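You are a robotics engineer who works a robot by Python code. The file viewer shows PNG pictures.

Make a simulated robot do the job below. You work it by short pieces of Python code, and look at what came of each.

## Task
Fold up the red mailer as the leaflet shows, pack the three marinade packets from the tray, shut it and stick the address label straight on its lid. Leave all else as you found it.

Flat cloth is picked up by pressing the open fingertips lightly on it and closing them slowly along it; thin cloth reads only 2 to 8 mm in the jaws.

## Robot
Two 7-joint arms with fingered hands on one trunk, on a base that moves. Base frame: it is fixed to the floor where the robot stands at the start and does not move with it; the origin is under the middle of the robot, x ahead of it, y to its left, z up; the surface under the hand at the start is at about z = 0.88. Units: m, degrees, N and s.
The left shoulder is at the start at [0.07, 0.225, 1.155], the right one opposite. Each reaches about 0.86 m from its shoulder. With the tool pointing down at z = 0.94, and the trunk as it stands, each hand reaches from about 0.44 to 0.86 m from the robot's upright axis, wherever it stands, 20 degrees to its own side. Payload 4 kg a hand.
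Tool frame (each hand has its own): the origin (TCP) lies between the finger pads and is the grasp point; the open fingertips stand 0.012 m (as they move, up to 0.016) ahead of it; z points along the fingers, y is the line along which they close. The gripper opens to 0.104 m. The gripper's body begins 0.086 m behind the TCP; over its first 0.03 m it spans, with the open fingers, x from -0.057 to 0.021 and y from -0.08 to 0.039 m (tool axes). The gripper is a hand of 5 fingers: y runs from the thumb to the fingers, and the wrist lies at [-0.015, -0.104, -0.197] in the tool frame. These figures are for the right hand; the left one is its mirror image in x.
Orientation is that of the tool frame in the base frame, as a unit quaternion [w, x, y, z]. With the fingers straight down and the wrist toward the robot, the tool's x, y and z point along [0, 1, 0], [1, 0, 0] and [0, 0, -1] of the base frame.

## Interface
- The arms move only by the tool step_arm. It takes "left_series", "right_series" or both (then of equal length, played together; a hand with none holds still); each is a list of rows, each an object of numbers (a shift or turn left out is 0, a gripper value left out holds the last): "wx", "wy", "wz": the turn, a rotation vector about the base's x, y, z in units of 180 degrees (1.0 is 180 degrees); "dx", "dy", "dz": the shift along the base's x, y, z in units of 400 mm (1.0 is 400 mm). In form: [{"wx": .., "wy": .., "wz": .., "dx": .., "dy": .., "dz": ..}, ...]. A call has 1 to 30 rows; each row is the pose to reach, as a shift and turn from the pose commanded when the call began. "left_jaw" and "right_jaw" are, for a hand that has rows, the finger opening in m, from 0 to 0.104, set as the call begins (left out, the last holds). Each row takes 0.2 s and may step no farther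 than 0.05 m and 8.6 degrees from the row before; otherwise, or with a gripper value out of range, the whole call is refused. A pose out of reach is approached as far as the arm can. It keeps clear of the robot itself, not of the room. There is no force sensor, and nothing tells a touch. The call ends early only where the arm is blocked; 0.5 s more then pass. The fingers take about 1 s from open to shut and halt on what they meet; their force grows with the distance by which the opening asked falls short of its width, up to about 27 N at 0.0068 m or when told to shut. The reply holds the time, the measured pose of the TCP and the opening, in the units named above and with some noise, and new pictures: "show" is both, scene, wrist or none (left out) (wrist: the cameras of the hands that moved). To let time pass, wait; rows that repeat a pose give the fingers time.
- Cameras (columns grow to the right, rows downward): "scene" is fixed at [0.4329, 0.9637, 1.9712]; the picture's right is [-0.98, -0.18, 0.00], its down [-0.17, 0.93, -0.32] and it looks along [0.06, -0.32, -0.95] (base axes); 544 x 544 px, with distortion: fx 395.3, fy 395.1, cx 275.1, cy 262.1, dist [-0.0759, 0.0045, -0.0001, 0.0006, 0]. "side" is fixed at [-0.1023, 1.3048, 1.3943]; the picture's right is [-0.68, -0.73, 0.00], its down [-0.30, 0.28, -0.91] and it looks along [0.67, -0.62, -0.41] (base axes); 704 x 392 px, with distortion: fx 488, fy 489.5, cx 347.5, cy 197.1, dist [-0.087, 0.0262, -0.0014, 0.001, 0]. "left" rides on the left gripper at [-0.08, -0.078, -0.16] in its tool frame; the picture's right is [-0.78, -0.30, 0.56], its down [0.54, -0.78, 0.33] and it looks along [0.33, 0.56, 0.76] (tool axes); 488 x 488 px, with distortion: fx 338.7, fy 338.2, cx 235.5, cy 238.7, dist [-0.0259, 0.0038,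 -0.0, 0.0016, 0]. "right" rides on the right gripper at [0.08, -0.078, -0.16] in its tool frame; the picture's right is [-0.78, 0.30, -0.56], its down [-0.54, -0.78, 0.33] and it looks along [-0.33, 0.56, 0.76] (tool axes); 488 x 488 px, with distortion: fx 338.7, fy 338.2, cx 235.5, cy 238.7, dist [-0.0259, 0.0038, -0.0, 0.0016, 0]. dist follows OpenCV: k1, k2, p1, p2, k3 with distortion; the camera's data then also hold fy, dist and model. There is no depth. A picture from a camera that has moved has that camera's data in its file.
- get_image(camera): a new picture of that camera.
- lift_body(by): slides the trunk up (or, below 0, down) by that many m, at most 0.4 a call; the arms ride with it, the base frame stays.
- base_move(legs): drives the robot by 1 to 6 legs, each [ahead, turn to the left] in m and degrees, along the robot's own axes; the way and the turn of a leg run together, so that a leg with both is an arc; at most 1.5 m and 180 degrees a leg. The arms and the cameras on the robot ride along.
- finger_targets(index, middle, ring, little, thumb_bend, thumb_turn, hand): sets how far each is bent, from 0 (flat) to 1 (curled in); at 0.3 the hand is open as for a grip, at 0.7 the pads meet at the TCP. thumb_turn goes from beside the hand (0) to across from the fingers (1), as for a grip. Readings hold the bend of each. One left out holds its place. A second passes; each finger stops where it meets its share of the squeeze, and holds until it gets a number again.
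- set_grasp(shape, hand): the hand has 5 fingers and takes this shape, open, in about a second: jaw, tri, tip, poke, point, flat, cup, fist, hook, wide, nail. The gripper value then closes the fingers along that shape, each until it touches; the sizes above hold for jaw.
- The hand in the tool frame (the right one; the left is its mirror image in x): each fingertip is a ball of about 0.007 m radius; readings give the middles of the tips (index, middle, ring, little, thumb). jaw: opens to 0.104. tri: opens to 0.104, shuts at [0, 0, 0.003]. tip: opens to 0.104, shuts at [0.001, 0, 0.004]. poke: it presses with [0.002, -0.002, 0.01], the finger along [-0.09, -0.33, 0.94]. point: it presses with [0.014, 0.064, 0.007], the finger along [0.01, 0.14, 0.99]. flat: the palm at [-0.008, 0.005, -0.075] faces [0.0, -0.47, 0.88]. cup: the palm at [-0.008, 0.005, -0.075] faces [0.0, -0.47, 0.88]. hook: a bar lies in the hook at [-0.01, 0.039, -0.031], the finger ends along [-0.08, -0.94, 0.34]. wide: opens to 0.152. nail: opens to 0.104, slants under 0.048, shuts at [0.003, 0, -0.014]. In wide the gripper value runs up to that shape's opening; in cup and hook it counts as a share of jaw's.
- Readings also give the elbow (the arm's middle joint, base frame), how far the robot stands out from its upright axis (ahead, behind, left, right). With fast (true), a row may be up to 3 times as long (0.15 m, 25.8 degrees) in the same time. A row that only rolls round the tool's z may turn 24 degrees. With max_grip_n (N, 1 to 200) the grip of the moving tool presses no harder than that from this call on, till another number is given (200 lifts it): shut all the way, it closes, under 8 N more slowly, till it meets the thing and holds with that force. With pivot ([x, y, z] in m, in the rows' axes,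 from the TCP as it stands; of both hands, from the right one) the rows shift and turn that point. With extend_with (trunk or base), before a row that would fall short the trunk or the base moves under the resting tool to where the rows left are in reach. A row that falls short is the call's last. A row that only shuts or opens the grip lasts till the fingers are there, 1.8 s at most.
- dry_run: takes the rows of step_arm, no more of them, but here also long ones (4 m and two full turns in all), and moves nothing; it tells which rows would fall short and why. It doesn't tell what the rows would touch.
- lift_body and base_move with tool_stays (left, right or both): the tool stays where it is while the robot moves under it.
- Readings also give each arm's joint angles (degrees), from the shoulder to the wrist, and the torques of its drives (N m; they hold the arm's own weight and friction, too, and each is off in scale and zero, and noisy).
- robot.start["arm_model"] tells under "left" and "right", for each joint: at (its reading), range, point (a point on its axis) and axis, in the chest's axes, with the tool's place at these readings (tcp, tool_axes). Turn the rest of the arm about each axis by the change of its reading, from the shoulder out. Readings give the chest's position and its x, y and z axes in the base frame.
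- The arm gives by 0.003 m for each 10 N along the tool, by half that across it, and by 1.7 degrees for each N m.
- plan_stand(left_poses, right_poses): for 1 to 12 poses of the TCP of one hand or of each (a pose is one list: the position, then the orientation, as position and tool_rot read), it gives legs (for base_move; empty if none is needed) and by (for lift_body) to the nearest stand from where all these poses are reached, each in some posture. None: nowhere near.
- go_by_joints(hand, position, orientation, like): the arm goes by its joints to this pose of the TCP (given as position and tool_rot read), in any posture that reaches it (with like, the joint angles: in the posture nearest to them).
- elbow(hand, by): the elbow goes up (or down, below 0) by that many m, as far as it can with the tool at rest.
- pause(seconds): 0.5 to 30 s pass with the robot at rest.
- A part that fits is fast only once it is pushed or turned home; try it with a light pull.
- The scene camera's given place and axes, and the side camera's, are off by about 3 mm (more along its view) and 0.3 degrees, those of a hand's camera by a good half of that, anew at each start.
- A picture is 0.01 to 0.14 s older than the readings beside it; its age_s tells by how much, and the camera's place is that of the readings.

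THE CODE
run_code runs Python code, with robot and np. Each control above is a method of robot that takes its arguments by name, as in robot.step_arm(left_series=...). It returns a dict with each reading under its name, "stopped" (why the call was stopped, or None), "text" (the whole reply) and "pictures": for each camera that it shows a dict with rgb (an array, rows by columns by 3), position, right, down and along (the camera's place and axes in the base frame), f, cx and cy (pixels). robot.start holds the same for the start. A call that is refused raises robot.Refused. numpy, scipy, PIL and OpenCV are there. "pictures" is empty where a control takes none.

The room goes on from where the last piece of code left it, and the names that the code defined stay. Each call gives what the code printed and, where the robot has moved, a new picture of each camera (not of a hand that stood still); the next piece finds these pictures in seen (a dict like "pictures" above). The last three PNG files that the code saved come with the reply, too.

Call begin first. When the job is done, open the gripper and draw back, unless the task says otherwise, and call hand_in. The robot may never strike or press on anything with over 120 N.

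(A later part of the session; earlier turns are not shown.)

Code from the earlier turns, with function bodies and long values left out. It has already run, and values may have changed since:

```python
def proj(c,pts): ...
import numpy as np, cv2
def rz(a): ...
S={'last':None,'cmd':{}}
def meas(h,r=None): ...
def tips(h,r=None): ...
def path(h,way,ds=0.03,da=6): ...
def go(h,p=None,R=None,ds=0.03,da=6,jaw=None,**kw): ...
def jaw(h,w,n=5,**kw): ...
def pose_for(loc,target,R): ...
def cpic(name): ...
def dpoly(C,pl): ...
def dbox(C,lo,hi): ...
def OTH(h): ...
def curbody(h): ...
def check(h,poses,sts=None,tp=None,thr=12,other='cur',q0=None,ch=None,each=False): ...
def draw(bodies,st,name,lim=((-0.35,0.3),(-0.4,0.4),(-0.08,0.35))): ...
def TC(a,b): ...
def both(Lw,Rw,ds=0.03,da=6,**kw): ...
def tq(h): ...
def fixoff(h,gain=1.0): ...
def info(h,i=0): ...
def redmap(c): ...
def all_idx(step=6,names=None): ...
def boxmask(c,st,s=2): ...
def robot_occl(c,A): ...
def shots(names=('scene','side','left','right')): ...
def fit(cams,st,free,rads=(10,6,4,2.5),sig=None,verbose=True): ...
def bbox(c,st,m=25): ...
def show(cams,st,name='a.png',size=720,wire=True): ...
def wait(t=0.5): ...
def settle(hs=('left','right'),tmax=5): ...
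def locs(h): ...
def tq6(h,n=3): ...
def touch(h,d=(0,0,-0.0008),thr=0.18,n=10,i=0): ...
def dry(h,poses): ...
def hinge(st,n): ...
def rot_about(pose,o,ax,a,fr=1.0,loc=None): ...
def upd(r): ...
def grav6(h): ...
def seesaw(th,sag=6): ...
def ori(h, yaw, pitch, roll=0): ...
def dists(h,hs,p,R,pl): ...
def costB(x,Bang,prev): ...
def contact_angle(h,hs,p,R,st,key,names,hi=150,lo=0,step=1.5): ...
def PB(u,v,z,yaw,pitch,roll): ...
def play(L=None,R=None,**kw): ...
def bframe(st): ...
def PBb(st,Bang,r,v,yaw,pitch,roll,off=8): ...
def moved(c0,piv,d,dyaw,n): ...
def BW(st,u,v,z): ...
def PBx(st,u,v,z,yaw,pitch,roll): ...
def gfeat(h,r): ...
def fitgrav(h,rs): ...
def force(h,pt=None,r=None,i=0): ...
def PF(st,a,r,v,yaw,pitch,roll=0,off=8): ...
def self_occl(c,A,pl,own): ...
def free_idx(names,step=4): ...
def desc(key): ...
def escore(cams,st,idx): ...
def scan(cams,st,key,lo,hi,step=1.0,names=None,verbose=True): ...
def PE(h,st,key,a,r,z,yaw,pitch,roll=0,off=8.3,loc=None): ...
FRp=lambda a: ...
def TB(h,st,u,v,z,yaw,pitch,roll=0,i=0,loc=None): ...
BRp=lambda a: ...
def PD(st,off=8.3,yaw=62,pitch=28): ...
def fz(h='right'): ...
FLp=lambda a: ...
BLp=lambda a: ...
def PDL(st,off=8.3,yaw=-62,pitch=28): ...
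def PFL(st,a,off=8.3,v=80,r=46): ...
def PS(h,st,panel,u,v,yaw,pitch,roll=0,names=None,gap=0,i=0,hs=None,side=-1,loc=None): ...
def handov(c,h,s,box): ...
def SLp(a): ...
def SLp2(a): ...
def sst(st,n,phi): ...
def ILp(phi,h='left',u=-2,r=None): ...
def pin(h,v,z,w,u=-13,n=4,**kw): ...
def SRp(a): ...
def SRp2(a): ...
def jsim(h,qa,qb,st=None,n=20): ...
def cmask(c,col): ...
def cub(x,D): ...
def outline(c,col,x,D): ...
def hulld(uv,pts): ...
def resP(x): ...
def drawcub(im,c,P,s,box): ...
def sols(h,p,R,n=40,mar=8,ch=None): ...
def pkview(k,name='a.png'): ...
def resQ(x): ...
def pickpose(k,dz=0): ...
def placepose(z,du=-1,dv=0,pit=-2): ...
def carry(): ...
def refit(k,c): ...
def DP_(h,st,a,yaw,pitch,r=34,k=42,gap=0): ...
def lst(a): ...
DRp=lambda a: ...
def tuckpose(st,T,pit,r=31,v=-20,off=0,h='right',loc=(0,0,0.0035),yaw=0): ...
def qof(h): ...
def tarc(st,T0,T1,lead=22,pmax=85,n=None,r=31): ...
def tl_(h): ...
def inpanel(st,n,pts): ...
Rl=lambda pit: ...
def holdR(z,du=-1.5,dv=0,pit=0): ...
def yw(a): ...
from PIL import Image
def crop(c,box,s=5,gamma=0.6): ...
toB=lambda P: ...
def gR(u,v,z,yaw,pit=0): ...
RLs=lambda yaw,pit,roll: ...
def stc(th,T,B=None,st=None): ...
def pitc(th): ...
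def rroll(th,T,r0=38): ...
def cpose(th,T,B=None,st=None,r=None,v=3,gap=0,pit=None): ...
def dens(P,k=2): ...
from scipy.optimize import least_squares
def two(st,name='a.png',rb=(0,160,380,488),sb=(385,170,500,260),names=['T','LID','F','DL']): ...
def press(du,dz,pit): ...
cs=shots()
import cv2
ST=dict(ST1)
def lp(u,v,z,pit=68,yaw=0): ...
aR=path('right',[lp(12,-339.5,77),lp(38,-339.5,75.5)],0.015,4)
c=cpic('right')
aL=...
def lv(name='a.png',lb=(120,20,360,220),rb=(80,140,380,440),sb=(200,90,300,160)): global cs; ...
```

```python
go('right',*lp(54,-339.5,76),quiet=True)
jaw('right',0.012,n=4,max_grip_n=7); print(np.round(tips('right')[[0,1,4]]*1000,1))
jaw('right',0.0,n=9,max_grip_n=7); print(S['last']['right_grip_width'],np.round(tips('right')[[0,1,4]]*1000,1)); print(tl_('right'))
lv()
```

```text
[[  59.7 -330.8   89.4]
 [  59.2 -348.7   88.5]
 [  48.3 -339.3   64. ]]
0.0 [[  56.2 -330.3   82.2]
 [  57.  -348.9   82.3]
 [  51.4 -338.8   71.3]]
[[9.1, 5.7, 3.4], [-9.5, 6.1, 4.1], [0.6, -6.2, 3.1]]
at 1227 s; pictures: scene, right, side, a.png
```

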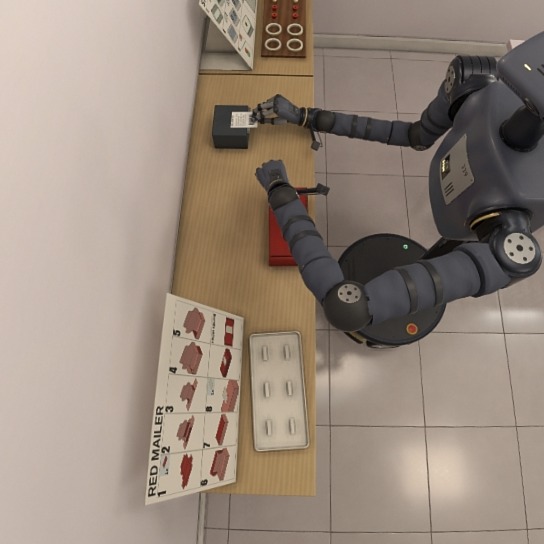

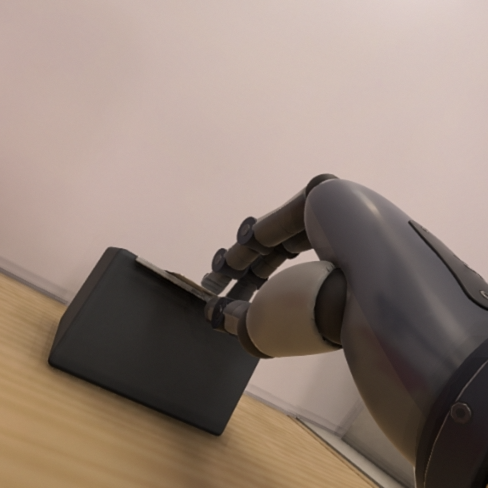

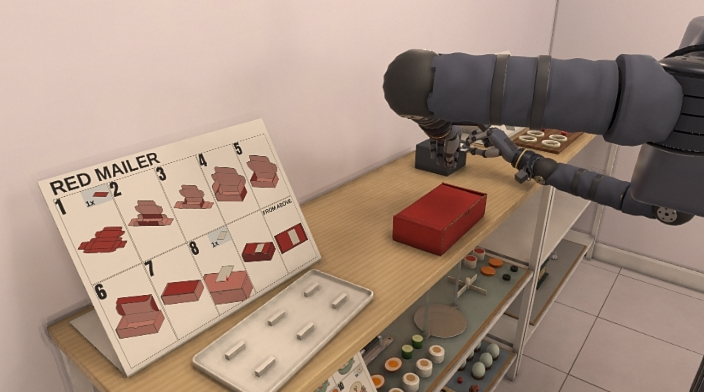

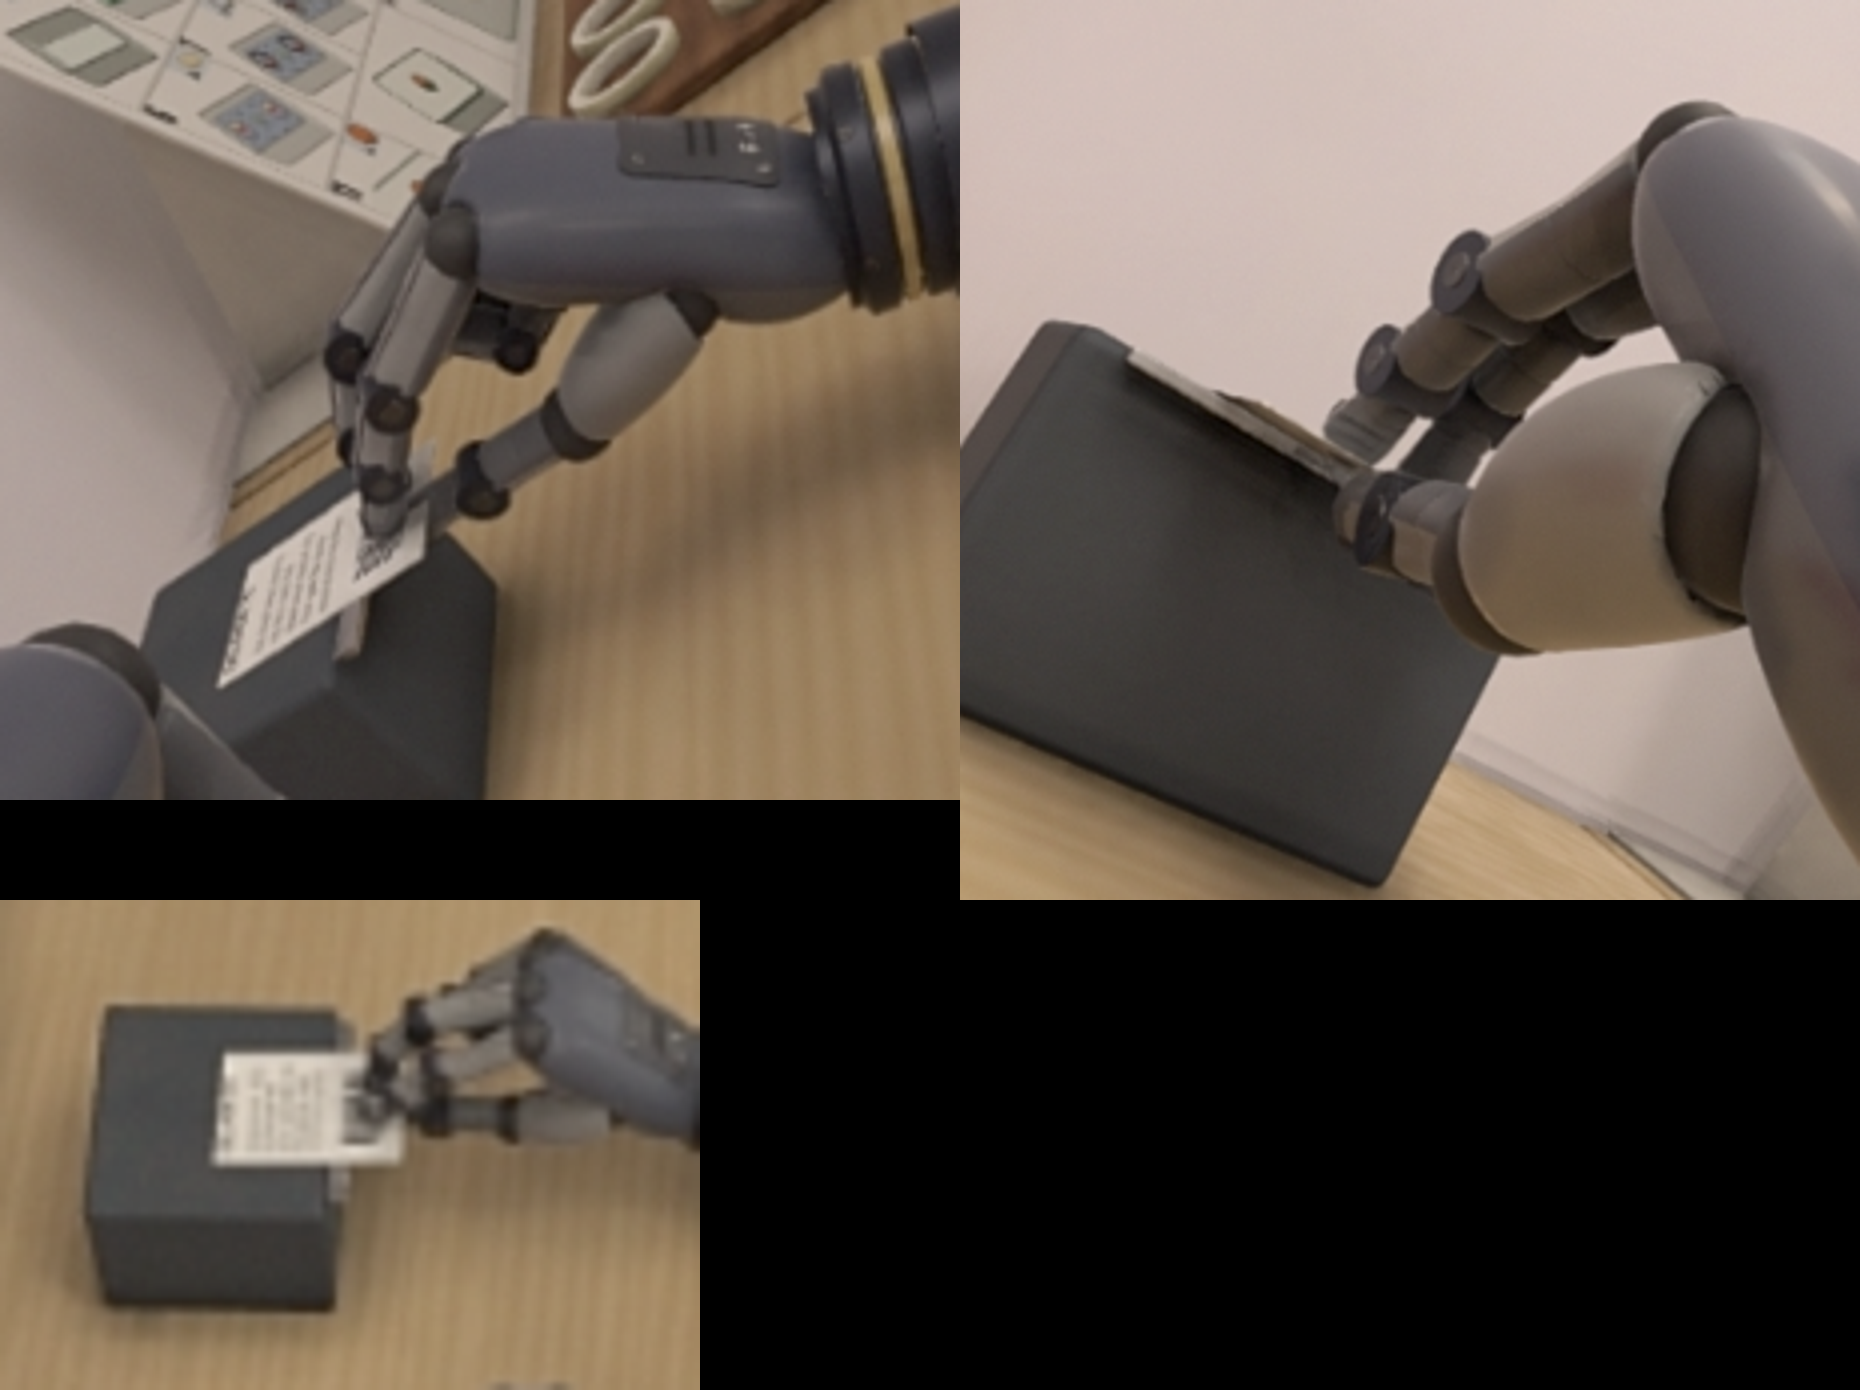

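```python
play(R=[lp(53.5,-339.5,78,68.5),lp(53,-339.5,80,69),lp(52.5,-339.5,82,69.5),lp(52,-339.5,84,70)],quiet=True); info('right'); print(tl_('right'))
lv()
```

```text
right tip [  53.4 -331.5   89. ] loc [9.1 5.7 3.4] err [-0.4 -1.1 -0.4] tq [ 7.13  2.51  1.3   8.29 -0.13  0.8   0.17]
[[9.1, 5.7, 3.4], [-9.5, 6.1, 4.1], [0.6, -6.2, 3.1]]
at 1228 s; pictures: scene, right, side, a.png
```

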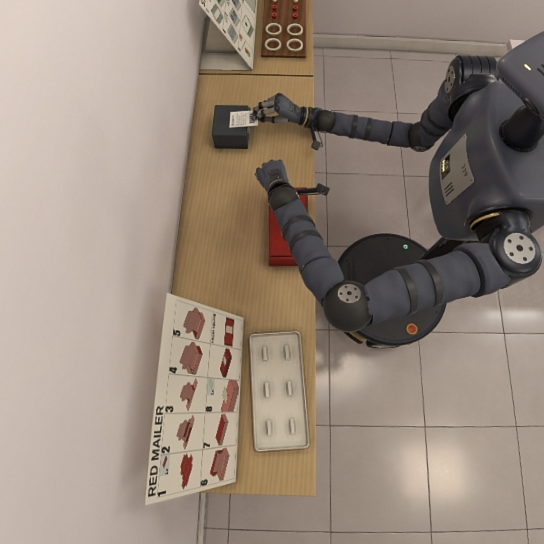

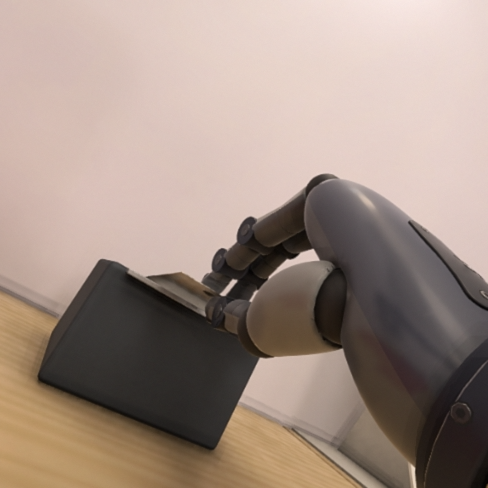

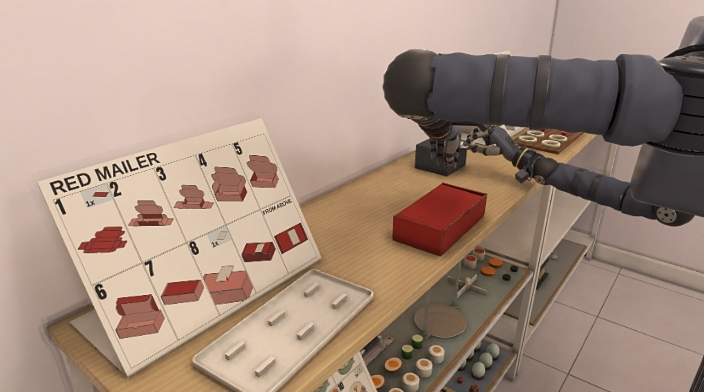

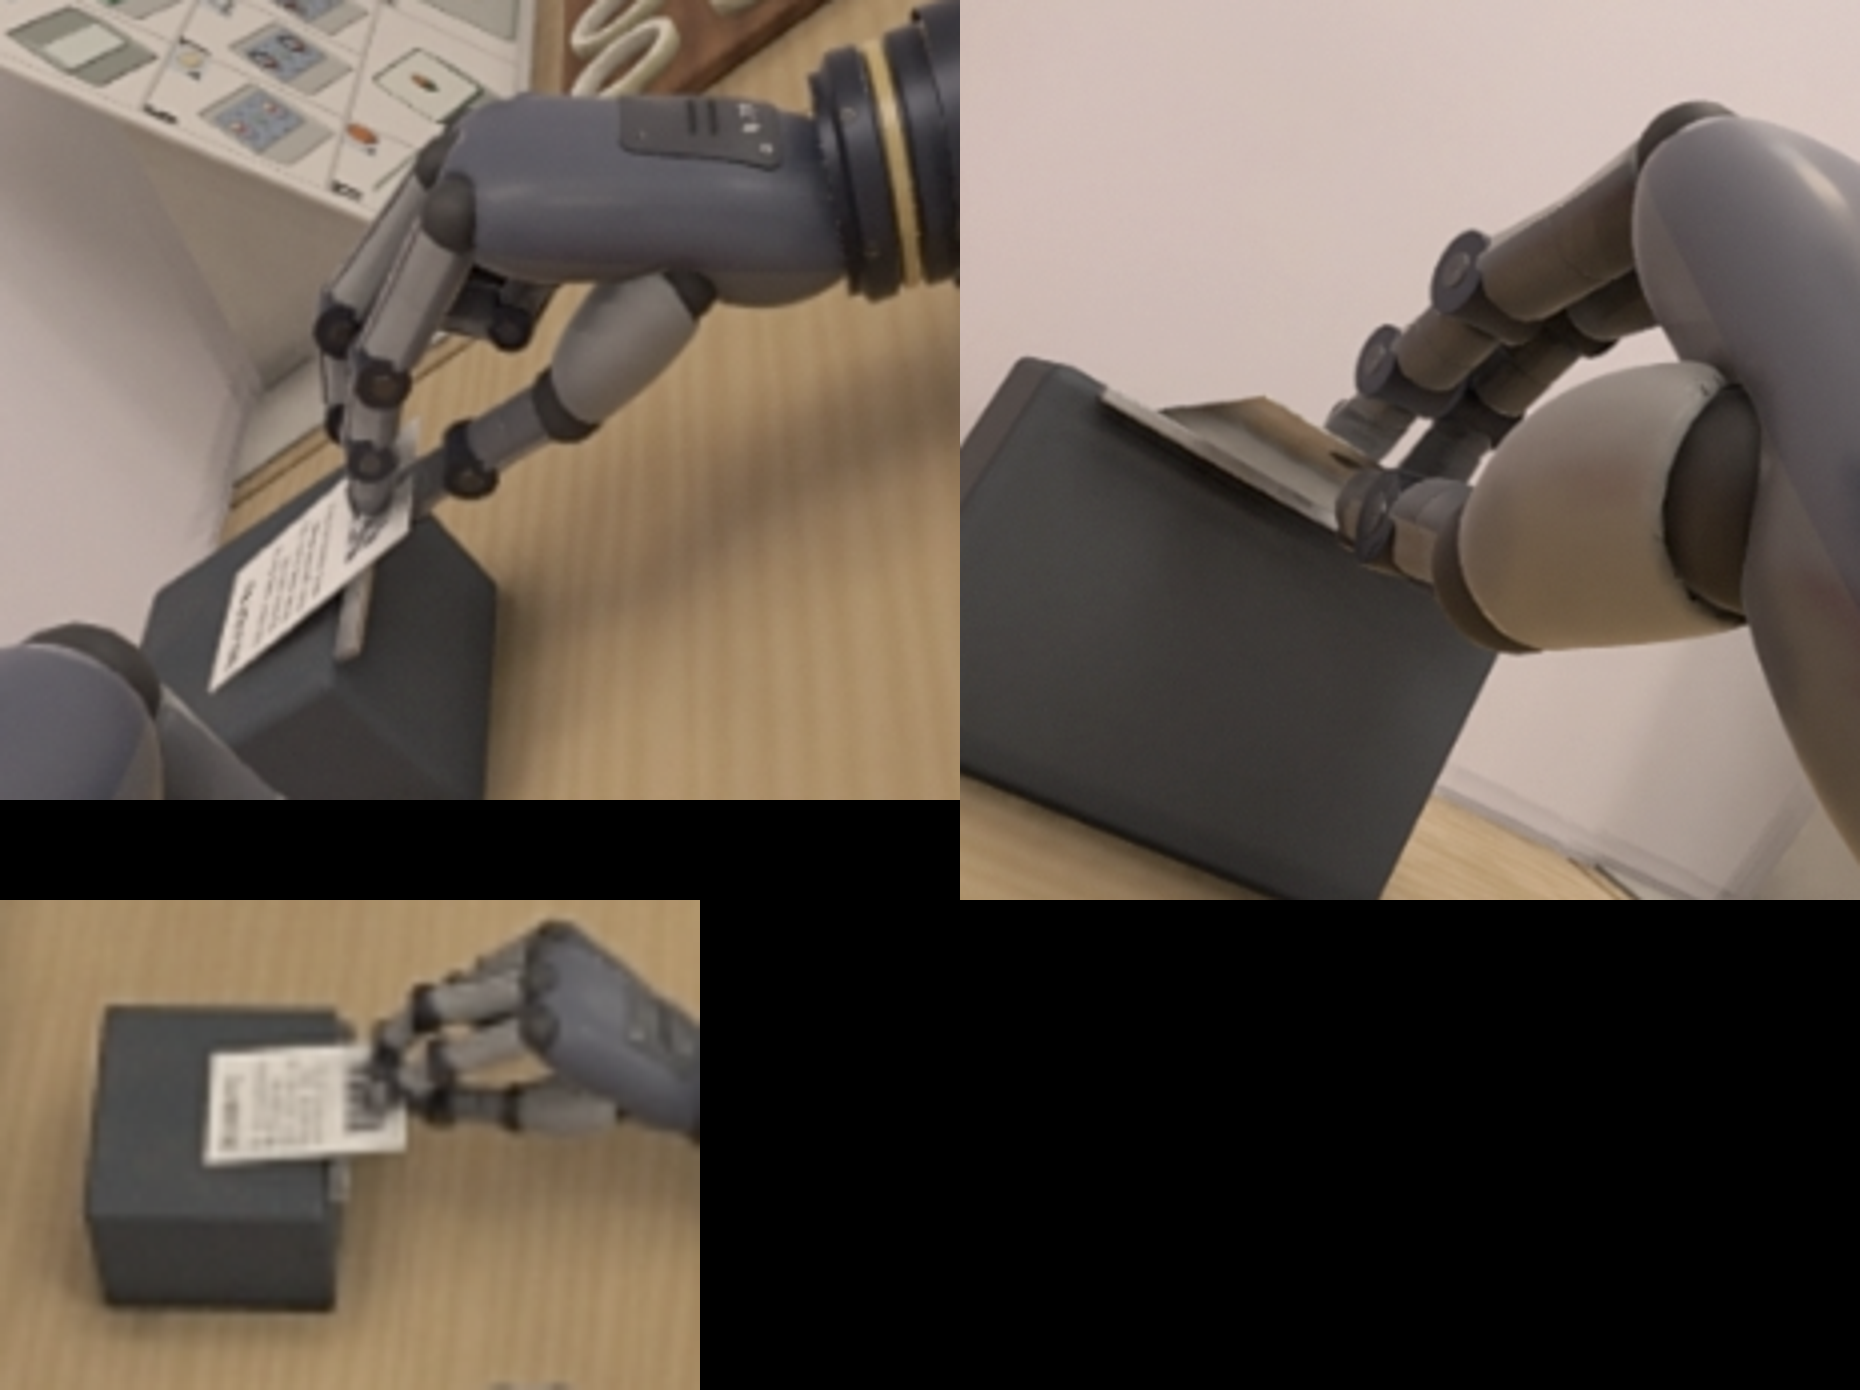

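```python
aR=path('right',[lp(53,-339.5,100,73),lp(50,-339.5,125,76)],0.004,3); _=check('right',aR,ST,thr=20); play(R=aR); info('right'); print(tl_('right'))
lv(lb=(100,0,340,200))
```

```text
right ik 0.0001 q [ -3  11  11  96 -16  20  30] {'table': (15.4, 'wr', 0), 'disp': (16.6, 'tT', 0), 'label': (-6.7, 't3', 0)}
right p [  46.8 -339.2  126.6] err [0.2 0.3 0.8] ang [0.1 0.2 0.2] w 0.0 q [ -2  12  11  96 -16  20  30]
right tip [  51.4 -330.1  131.3] loc [9.1 5.7 3.4] err [0.2 0.3 0.8] tq [ 6.98  3.37  1.36  8.46 -0.13  0.68  0.25]
[[9.1, 5.7, 3.4], [-9.5, 6.1, 4.1], [-0.4, -4.8, 3.0]]
at 1231 s; pictures: scene, right, side, a.png
```

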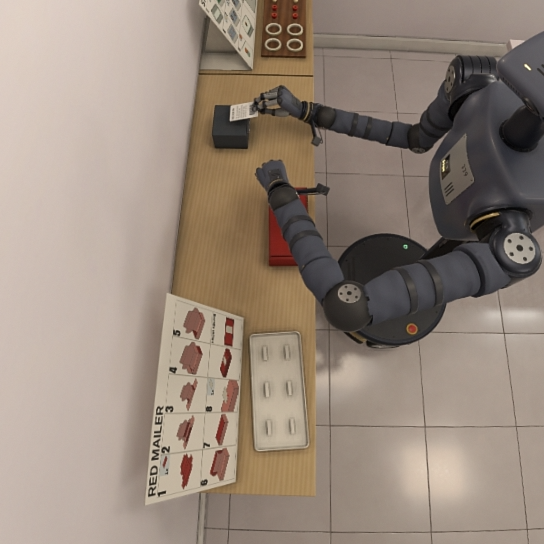

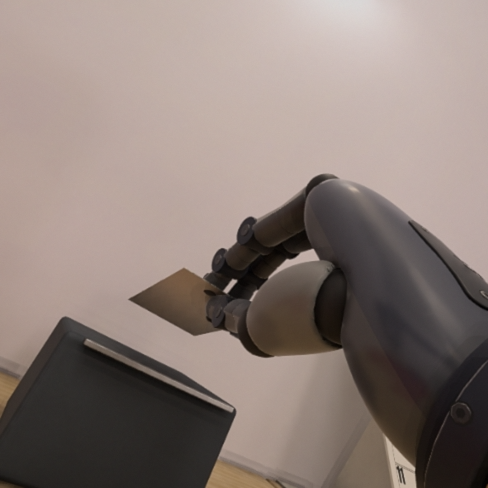

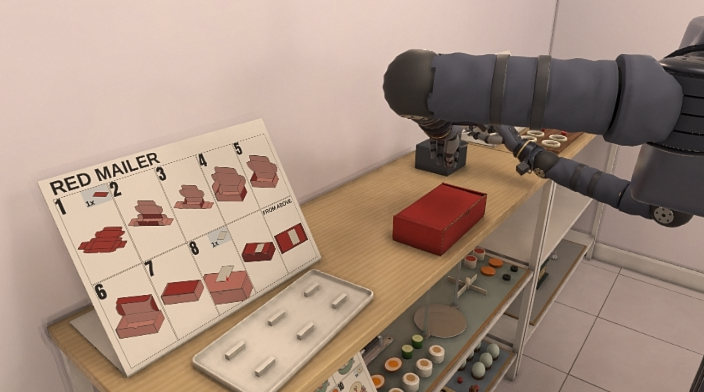

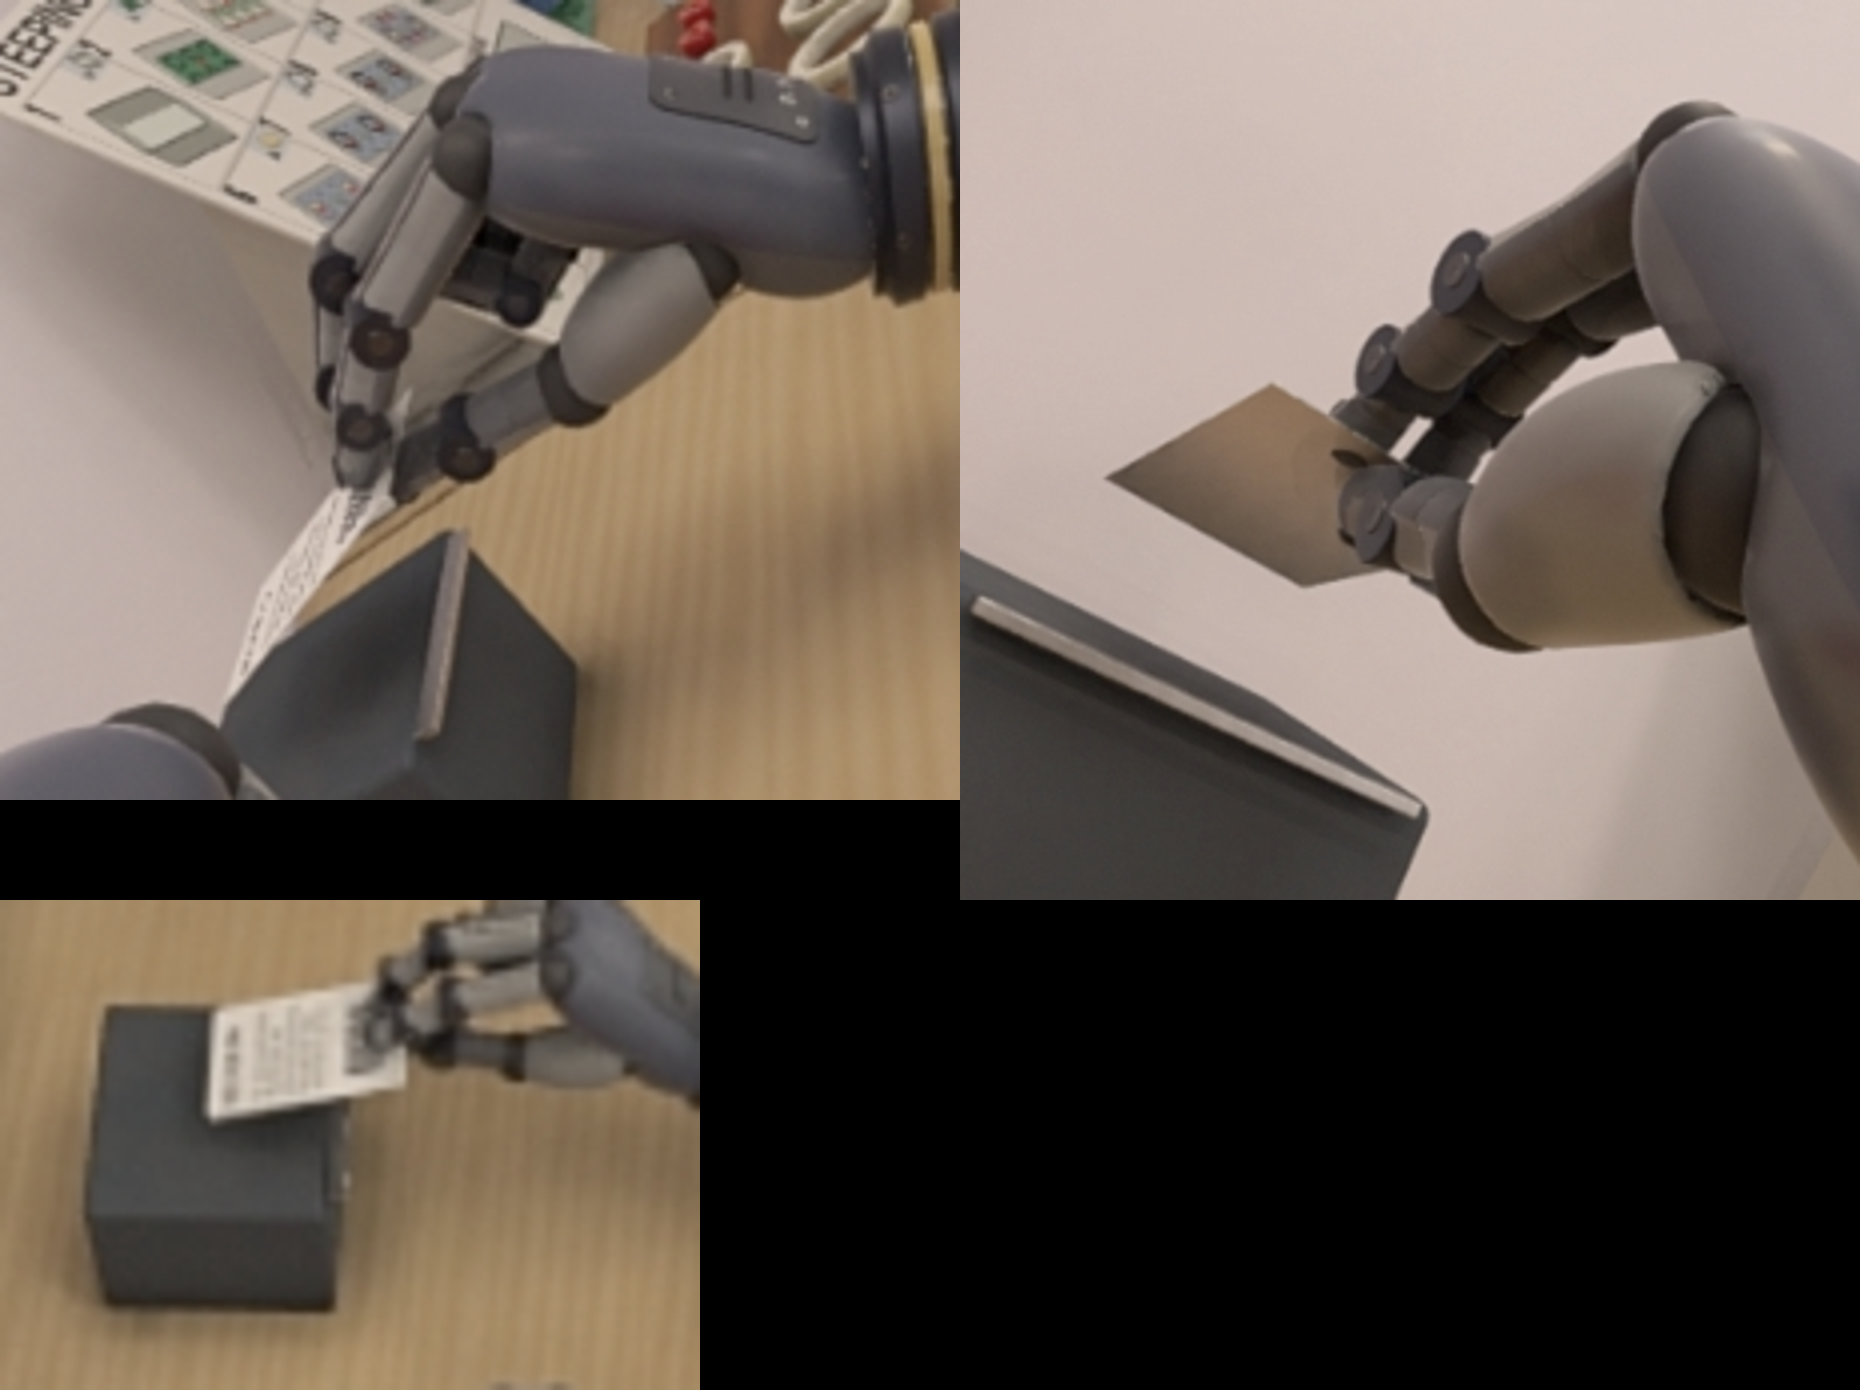

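```python
aL=path('left',[(np.array([-0.03,0.05,0.14]),ori('left',-75,15)),(np.array([-0.02,0.15,0.125]),ori('left',-75,15))],0.035,6); r_=check('left',aL,ST,thr=50); dry('left',aL); play(L=aL)
Rb,tb=bframe(ST); eu=Rb[:,0]; ev=Rb[:,1]
def lb(u,v,z,pit=76,yaw=0):
    R_=rz(ST['yaw'])@ori('right',yaw,pit); return (pose_for(np.array([0,0,0.0035]),BW(ST,u,v,z),R_),R_)
aR=path('right',[lp(0,-290,135,76),lp(-80,-160,135,76),lb(-35,-19.5,125)],0.02,4); _=check('right',aR+[lb(-35,-19.5,100),lb(-35,-19.5,80,74)],ST,thr=40); dry('right',aR+[lb(-35,-19.5,100),lb(-35,-19.5,80,74),lb(-70,-19.5,78,72)])
```

```text
left ik 0.0 q [ 81  57 -95  97 126 -40 -58] {'B': (49.1, 'mT', 0), 'LID': (49.0, 'mT', 0)}
dry: every row is in reach
left fingertips at the last pose, as now bent (base frame): [[0.486, 0.623, 1.002], [0.501, 0.63, 1.003], [0.517, 0.637, 1.006], [0.53, 0.644, 1.018], [0.492, 0.629, 1.005]]
left p [-20.8 151.5 123.1] err [-0.8  1.5 -1.9] ang [-0.1  0.1 -0.3] w 0.0 q [ 82  57 -95  97 127 -40 -58]
right ik 0.0 q [-28 -19 -20 103  -5  32 -22] {'table': (37.4, 'wr', 0), 'label': (34.4, 't3', 0), 'F': (0.9, 't3', 21), 'LID': (5.4, 't3', 21), 'T': (5.4, 't3', 21)}
dry: every row is in reach
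right fingertips at the last pose, as now bent (base frame): [[0.404, 0.461, 0.964], [0.407, 0.444, 0.964], [0.342, 0.415, 0.976], [0.339, 0.403, 0.976], [0.402, 0.452, 0.954]]
at 1233 s; pictures: scene, left, side
```

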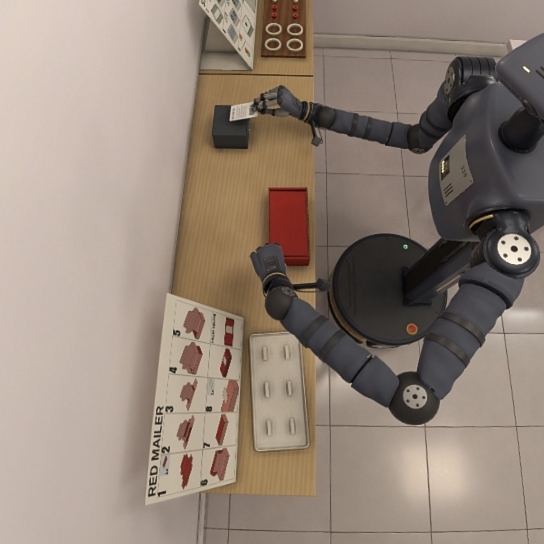

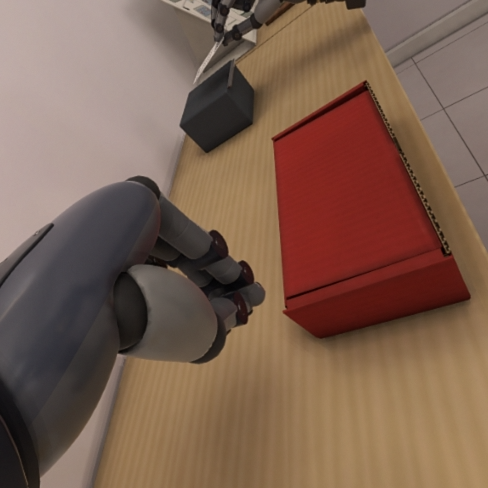

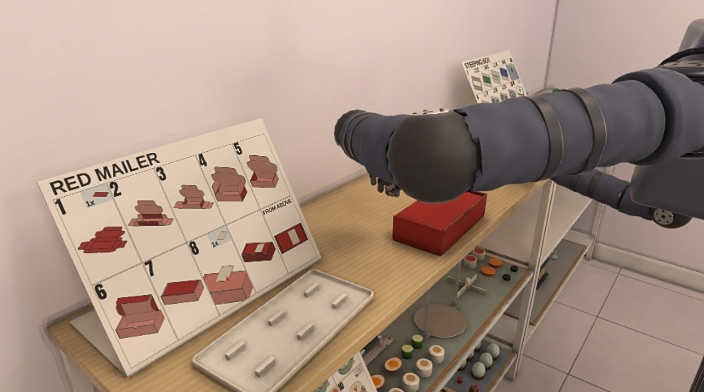

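```python
cB=shots()
play(R=aR); print(fixoff('right')*1000); print(tl_('right')); wait(0.5)
lv(lb=(230,60,480,290),rb=(60,180,360,480),sb=(250,170,350,275))
```

```text
right p [-97.5 -10.  125.3] err [ 3.3  0.6 -0.5] ang [0.1 0.  0.2] w 0.0 q [ -6  12 -52 108  68  53 -79]
[ 3.2518  0.5688 -0.5467]
[[9.1, 5.7, 3.4], [-8.1, 6.4, 3.3], [1.4, -4.9, 2.7]]
at 1240 s; pictures: scene, right, side, a.png
```

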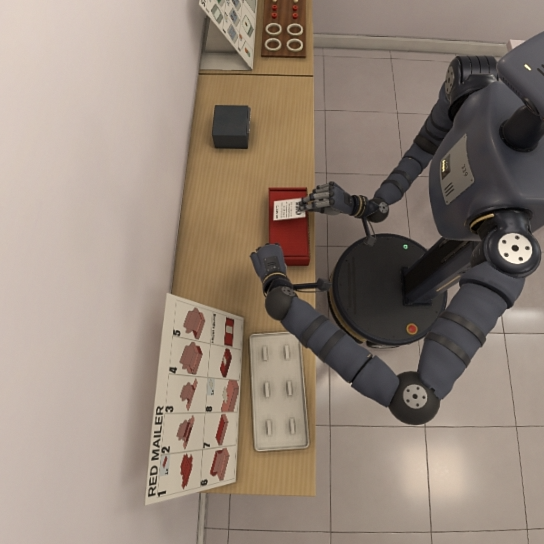

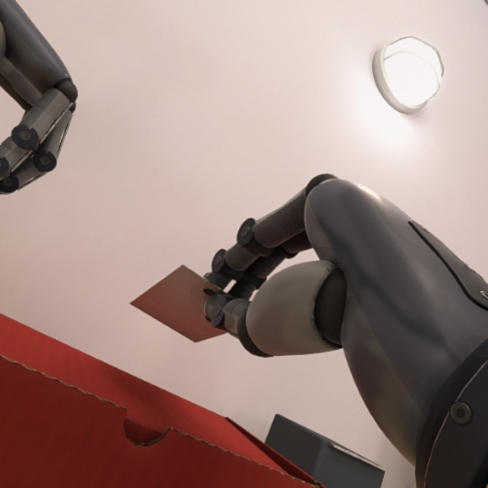

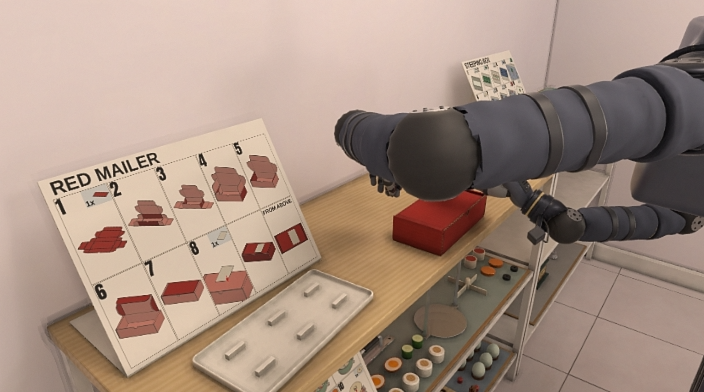

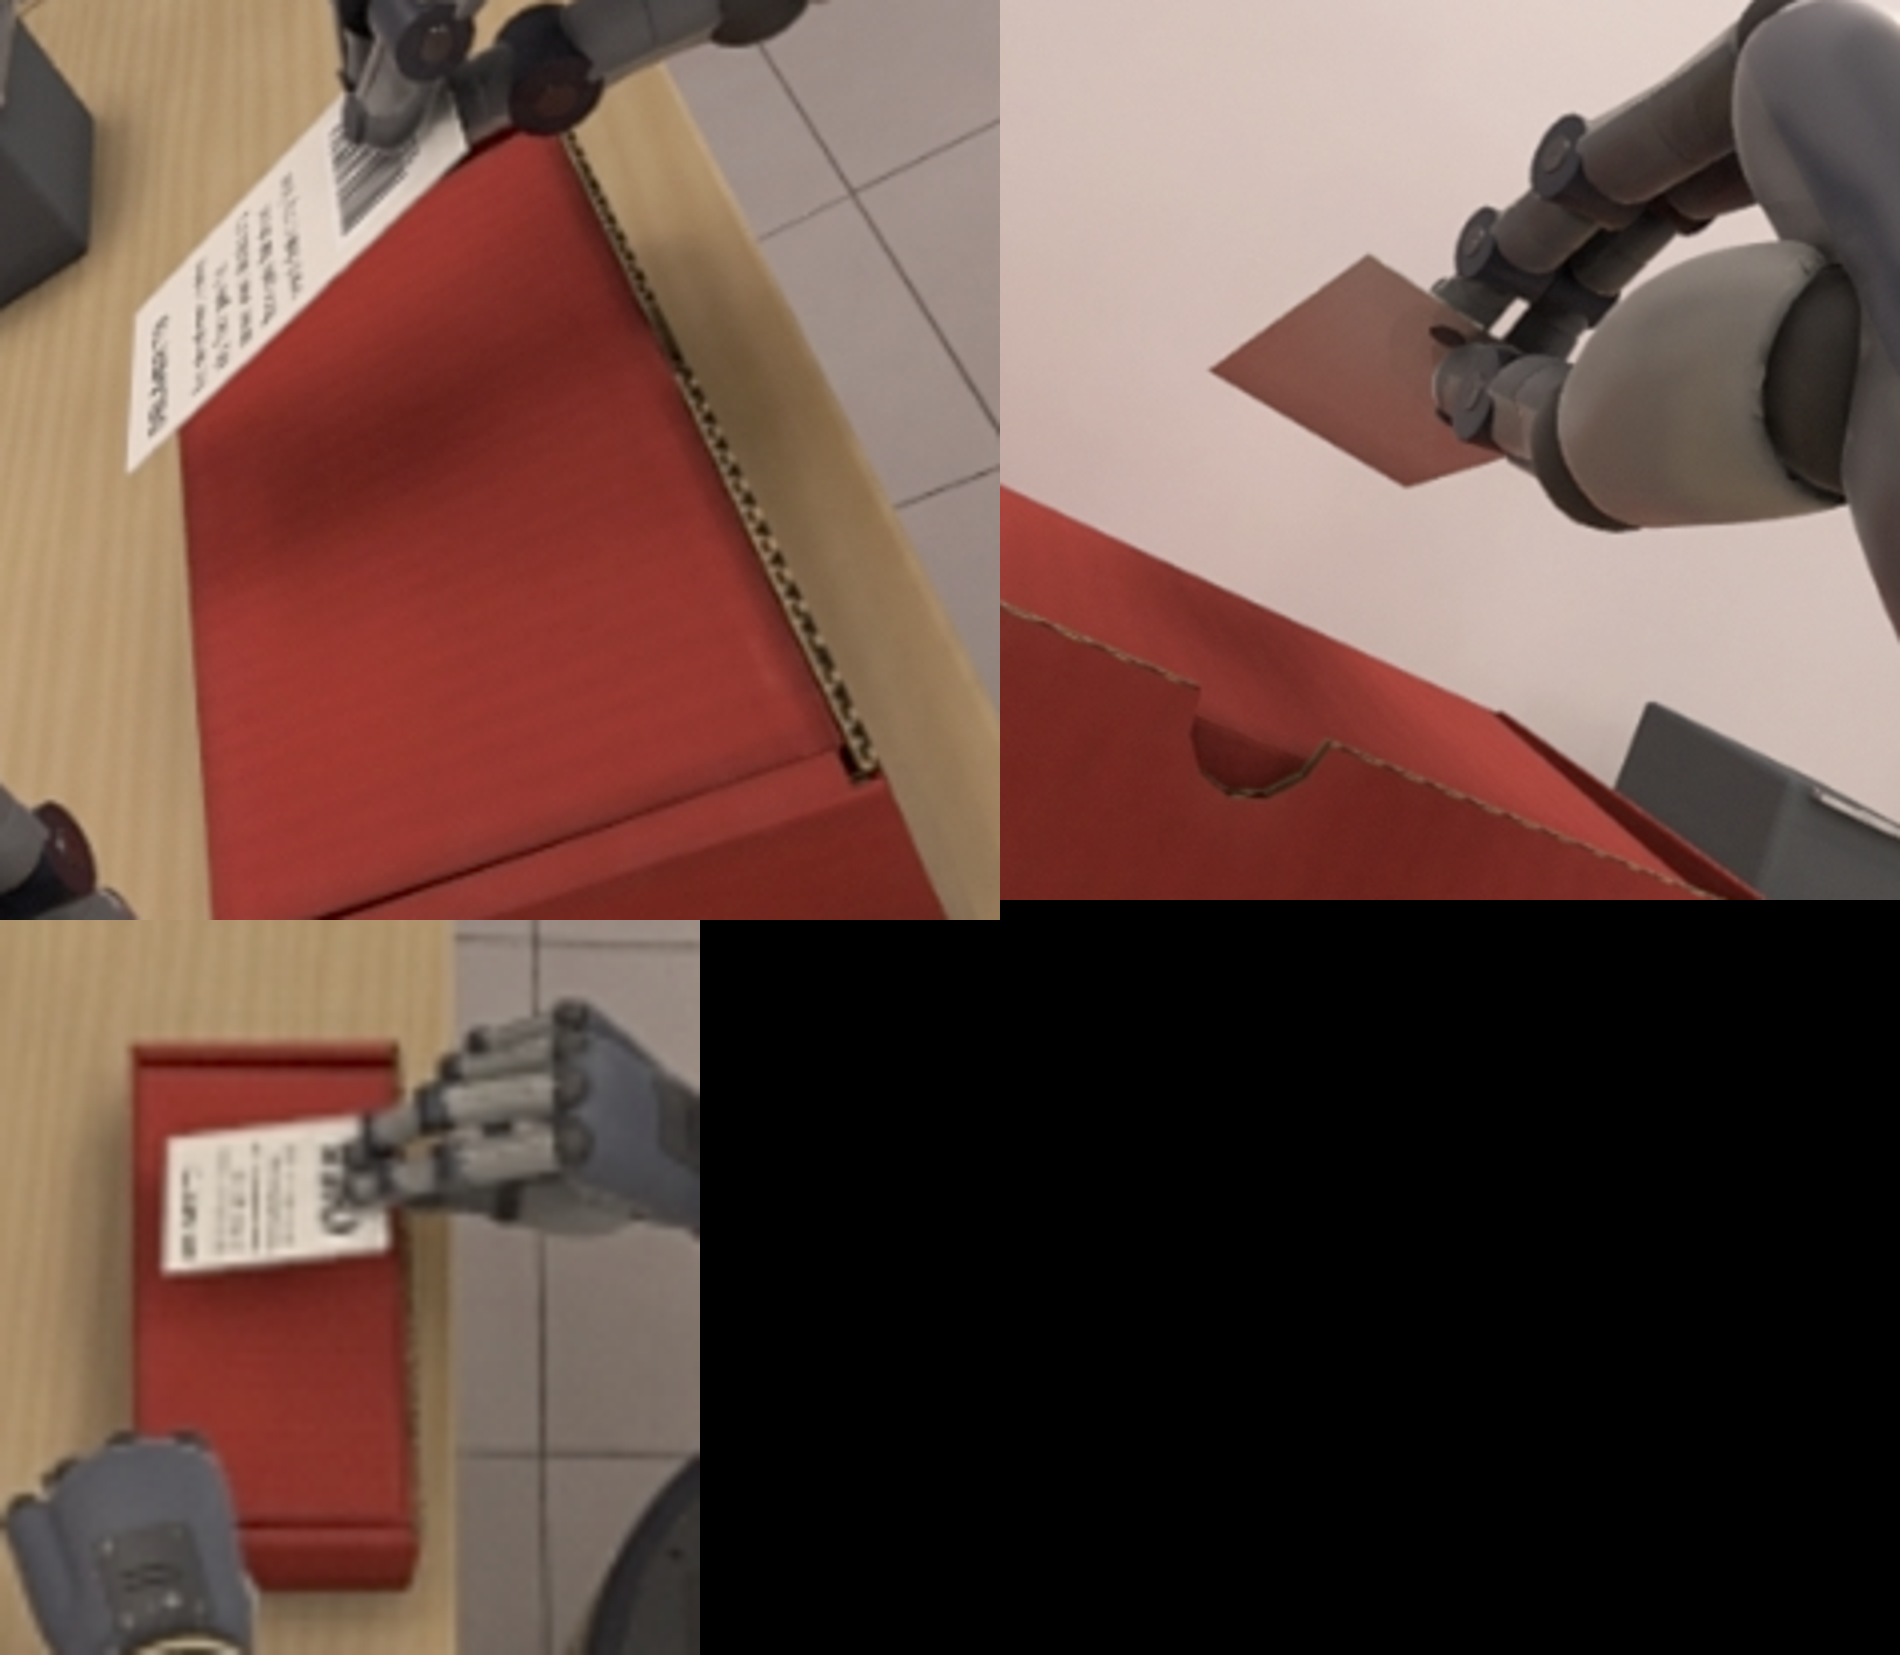

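```python
from scipy.spatial.transform import Rotation as Rot
LL,LW=0.091,0.0605
def lcorn(x,L=None,W=None):
    L=L or LL; W=W or LW
    R_=Rot.from_euler('ZYX',x[3:6],degrees=True).as_matrix(); C=np.array([[-L/2,W/2,0],[L/2,W/2,0],[L/2,-W/2,0],[-L/2,-W/2,0]])
    return C@R_.T+np.array(x[:3])/1000   # FL,BL,BR,FR
def lfit(obs,x0,size=False):
    def res(x):
        P=lcorn(x,*( (x[6]/1000,x[7]/1000) if size else (None,None))); out=[]
        for c,pts,w in obs:
            for i,q in pts.items(): out+=list((proj(c,P[i:i+1])[0]-q)*w)
        return out
    r=least_squares(res,list(x0)+([91,60.5] if size else [])); return r.x,np.round(r.fun,1)
cv=lambda o,s,x,y,ox=0,oy=0: np.array([o[0]+(x-ox)/s-0.5+0.5/s,o[1]+(y-oy)/s-0.5+0.5/s])
obs=[(cs['left'],{0:cv((230,60),4,468,151),1:cv((230,60),4,128,474),2:cv((230,60),4,137,316)},1),
     (cs['right'],{0:cv((60,180),3,1368,254,1000),1:cv((60,180),3,1209,370,1000),2:cv((60,180),3,1408,488,1000)},1),
     (cs['scene'],{0:cv((250,170),7,392,1249,0,920),1:cv((250,170),7,163,1275,0,920),2:cv((250,170),7,167,1137,0,920)},1)]
x,f=lfit(obs,[-63,-10,115,2,14,0],True); print(x.round(1),f)
for o in obs[:2]:
    pass
for n in ('scene','left','side'):
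    print(n,end=' '); fit({n:cB[n]},ST,['u','v','yaw'],rads=(4,3,2))
```

```text
[-59.4  -7.9 114.6   0.9  16.    2.8  90.9  61.1] [ 0.4 -0.1  0.3  0.   0.2 -0.2 -0.1 -0.1 -0.2 -0.1 -0.2 -0.  -1.6 -0.8
 -0.6 -1.  -0.7 -0.2]
scene fit [(161, 0.63)] u=-60.7(0.5) v=8.8(0.6) yaw=2.0(0.3)
left fit [(128, 0.4)] u=-60.5(0.3) v=9.8(0.7) yaw=1.4(0.2)
side fit [(150, 0.22)] u=-63.9(0.3) v=12.3(0.6) yaw=1.9(0.2)
at 1240 s; pictures: none, as the robot has not moved
```

```python
def lidz(u): return 0.0617-(0.056-u)*0.044
def rect(c,st,s=5,zf=None,ur=75,vr=130):
    uu,vv=np.meshgrid(np.linspace(ur,-ur,2*ur*s+1),np.linspace(vr,-vr,2*vr*s+1),indexing='ij')
    z=(np.full(uu.shape,0.0610) if zf is None else zf(uu/1000))
    Rb_,tb_=bframe(st); P=np.stack([uu/1000,vv/1000,z],-1).reshape(-1,3)@Rb_.T+tb_
    q=proj(c,P).reshape(uu.shape+(2,)).astype(np.float32)
    return cv2.remap(c['rgb'],q[...,0],q[...,1],cv2.INTER_CUBIC)
def rdraw(im,s=5,ur=75,vr=130,target=True):
    im=(255*(im/255.)**0.75).astype(np.uint8).copy(); f=lambda u,v:(int(round((vr-v)*s)),int(round((ur-u)*s)))
    cv2.rectangle(im,f(58,114.5),f(-58,-114.5),(0,255,0),1)
    if target: cv2.rectangle(im,f(45.5+1,-19.5+30.5),f(-45.5+1,-19.5-30.5),(0,255,255),1)
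    return im
SB=dict(ST,u=-60.8,v=9.3,yaw=1.9)
Image.fromarray(np.vstack([rdraw(rect(cB['left'],SB)),rdraw(rect(cB['scene'],SB))])).save('a.png')
```

```text
at 1240 s; pictures: a.png
```

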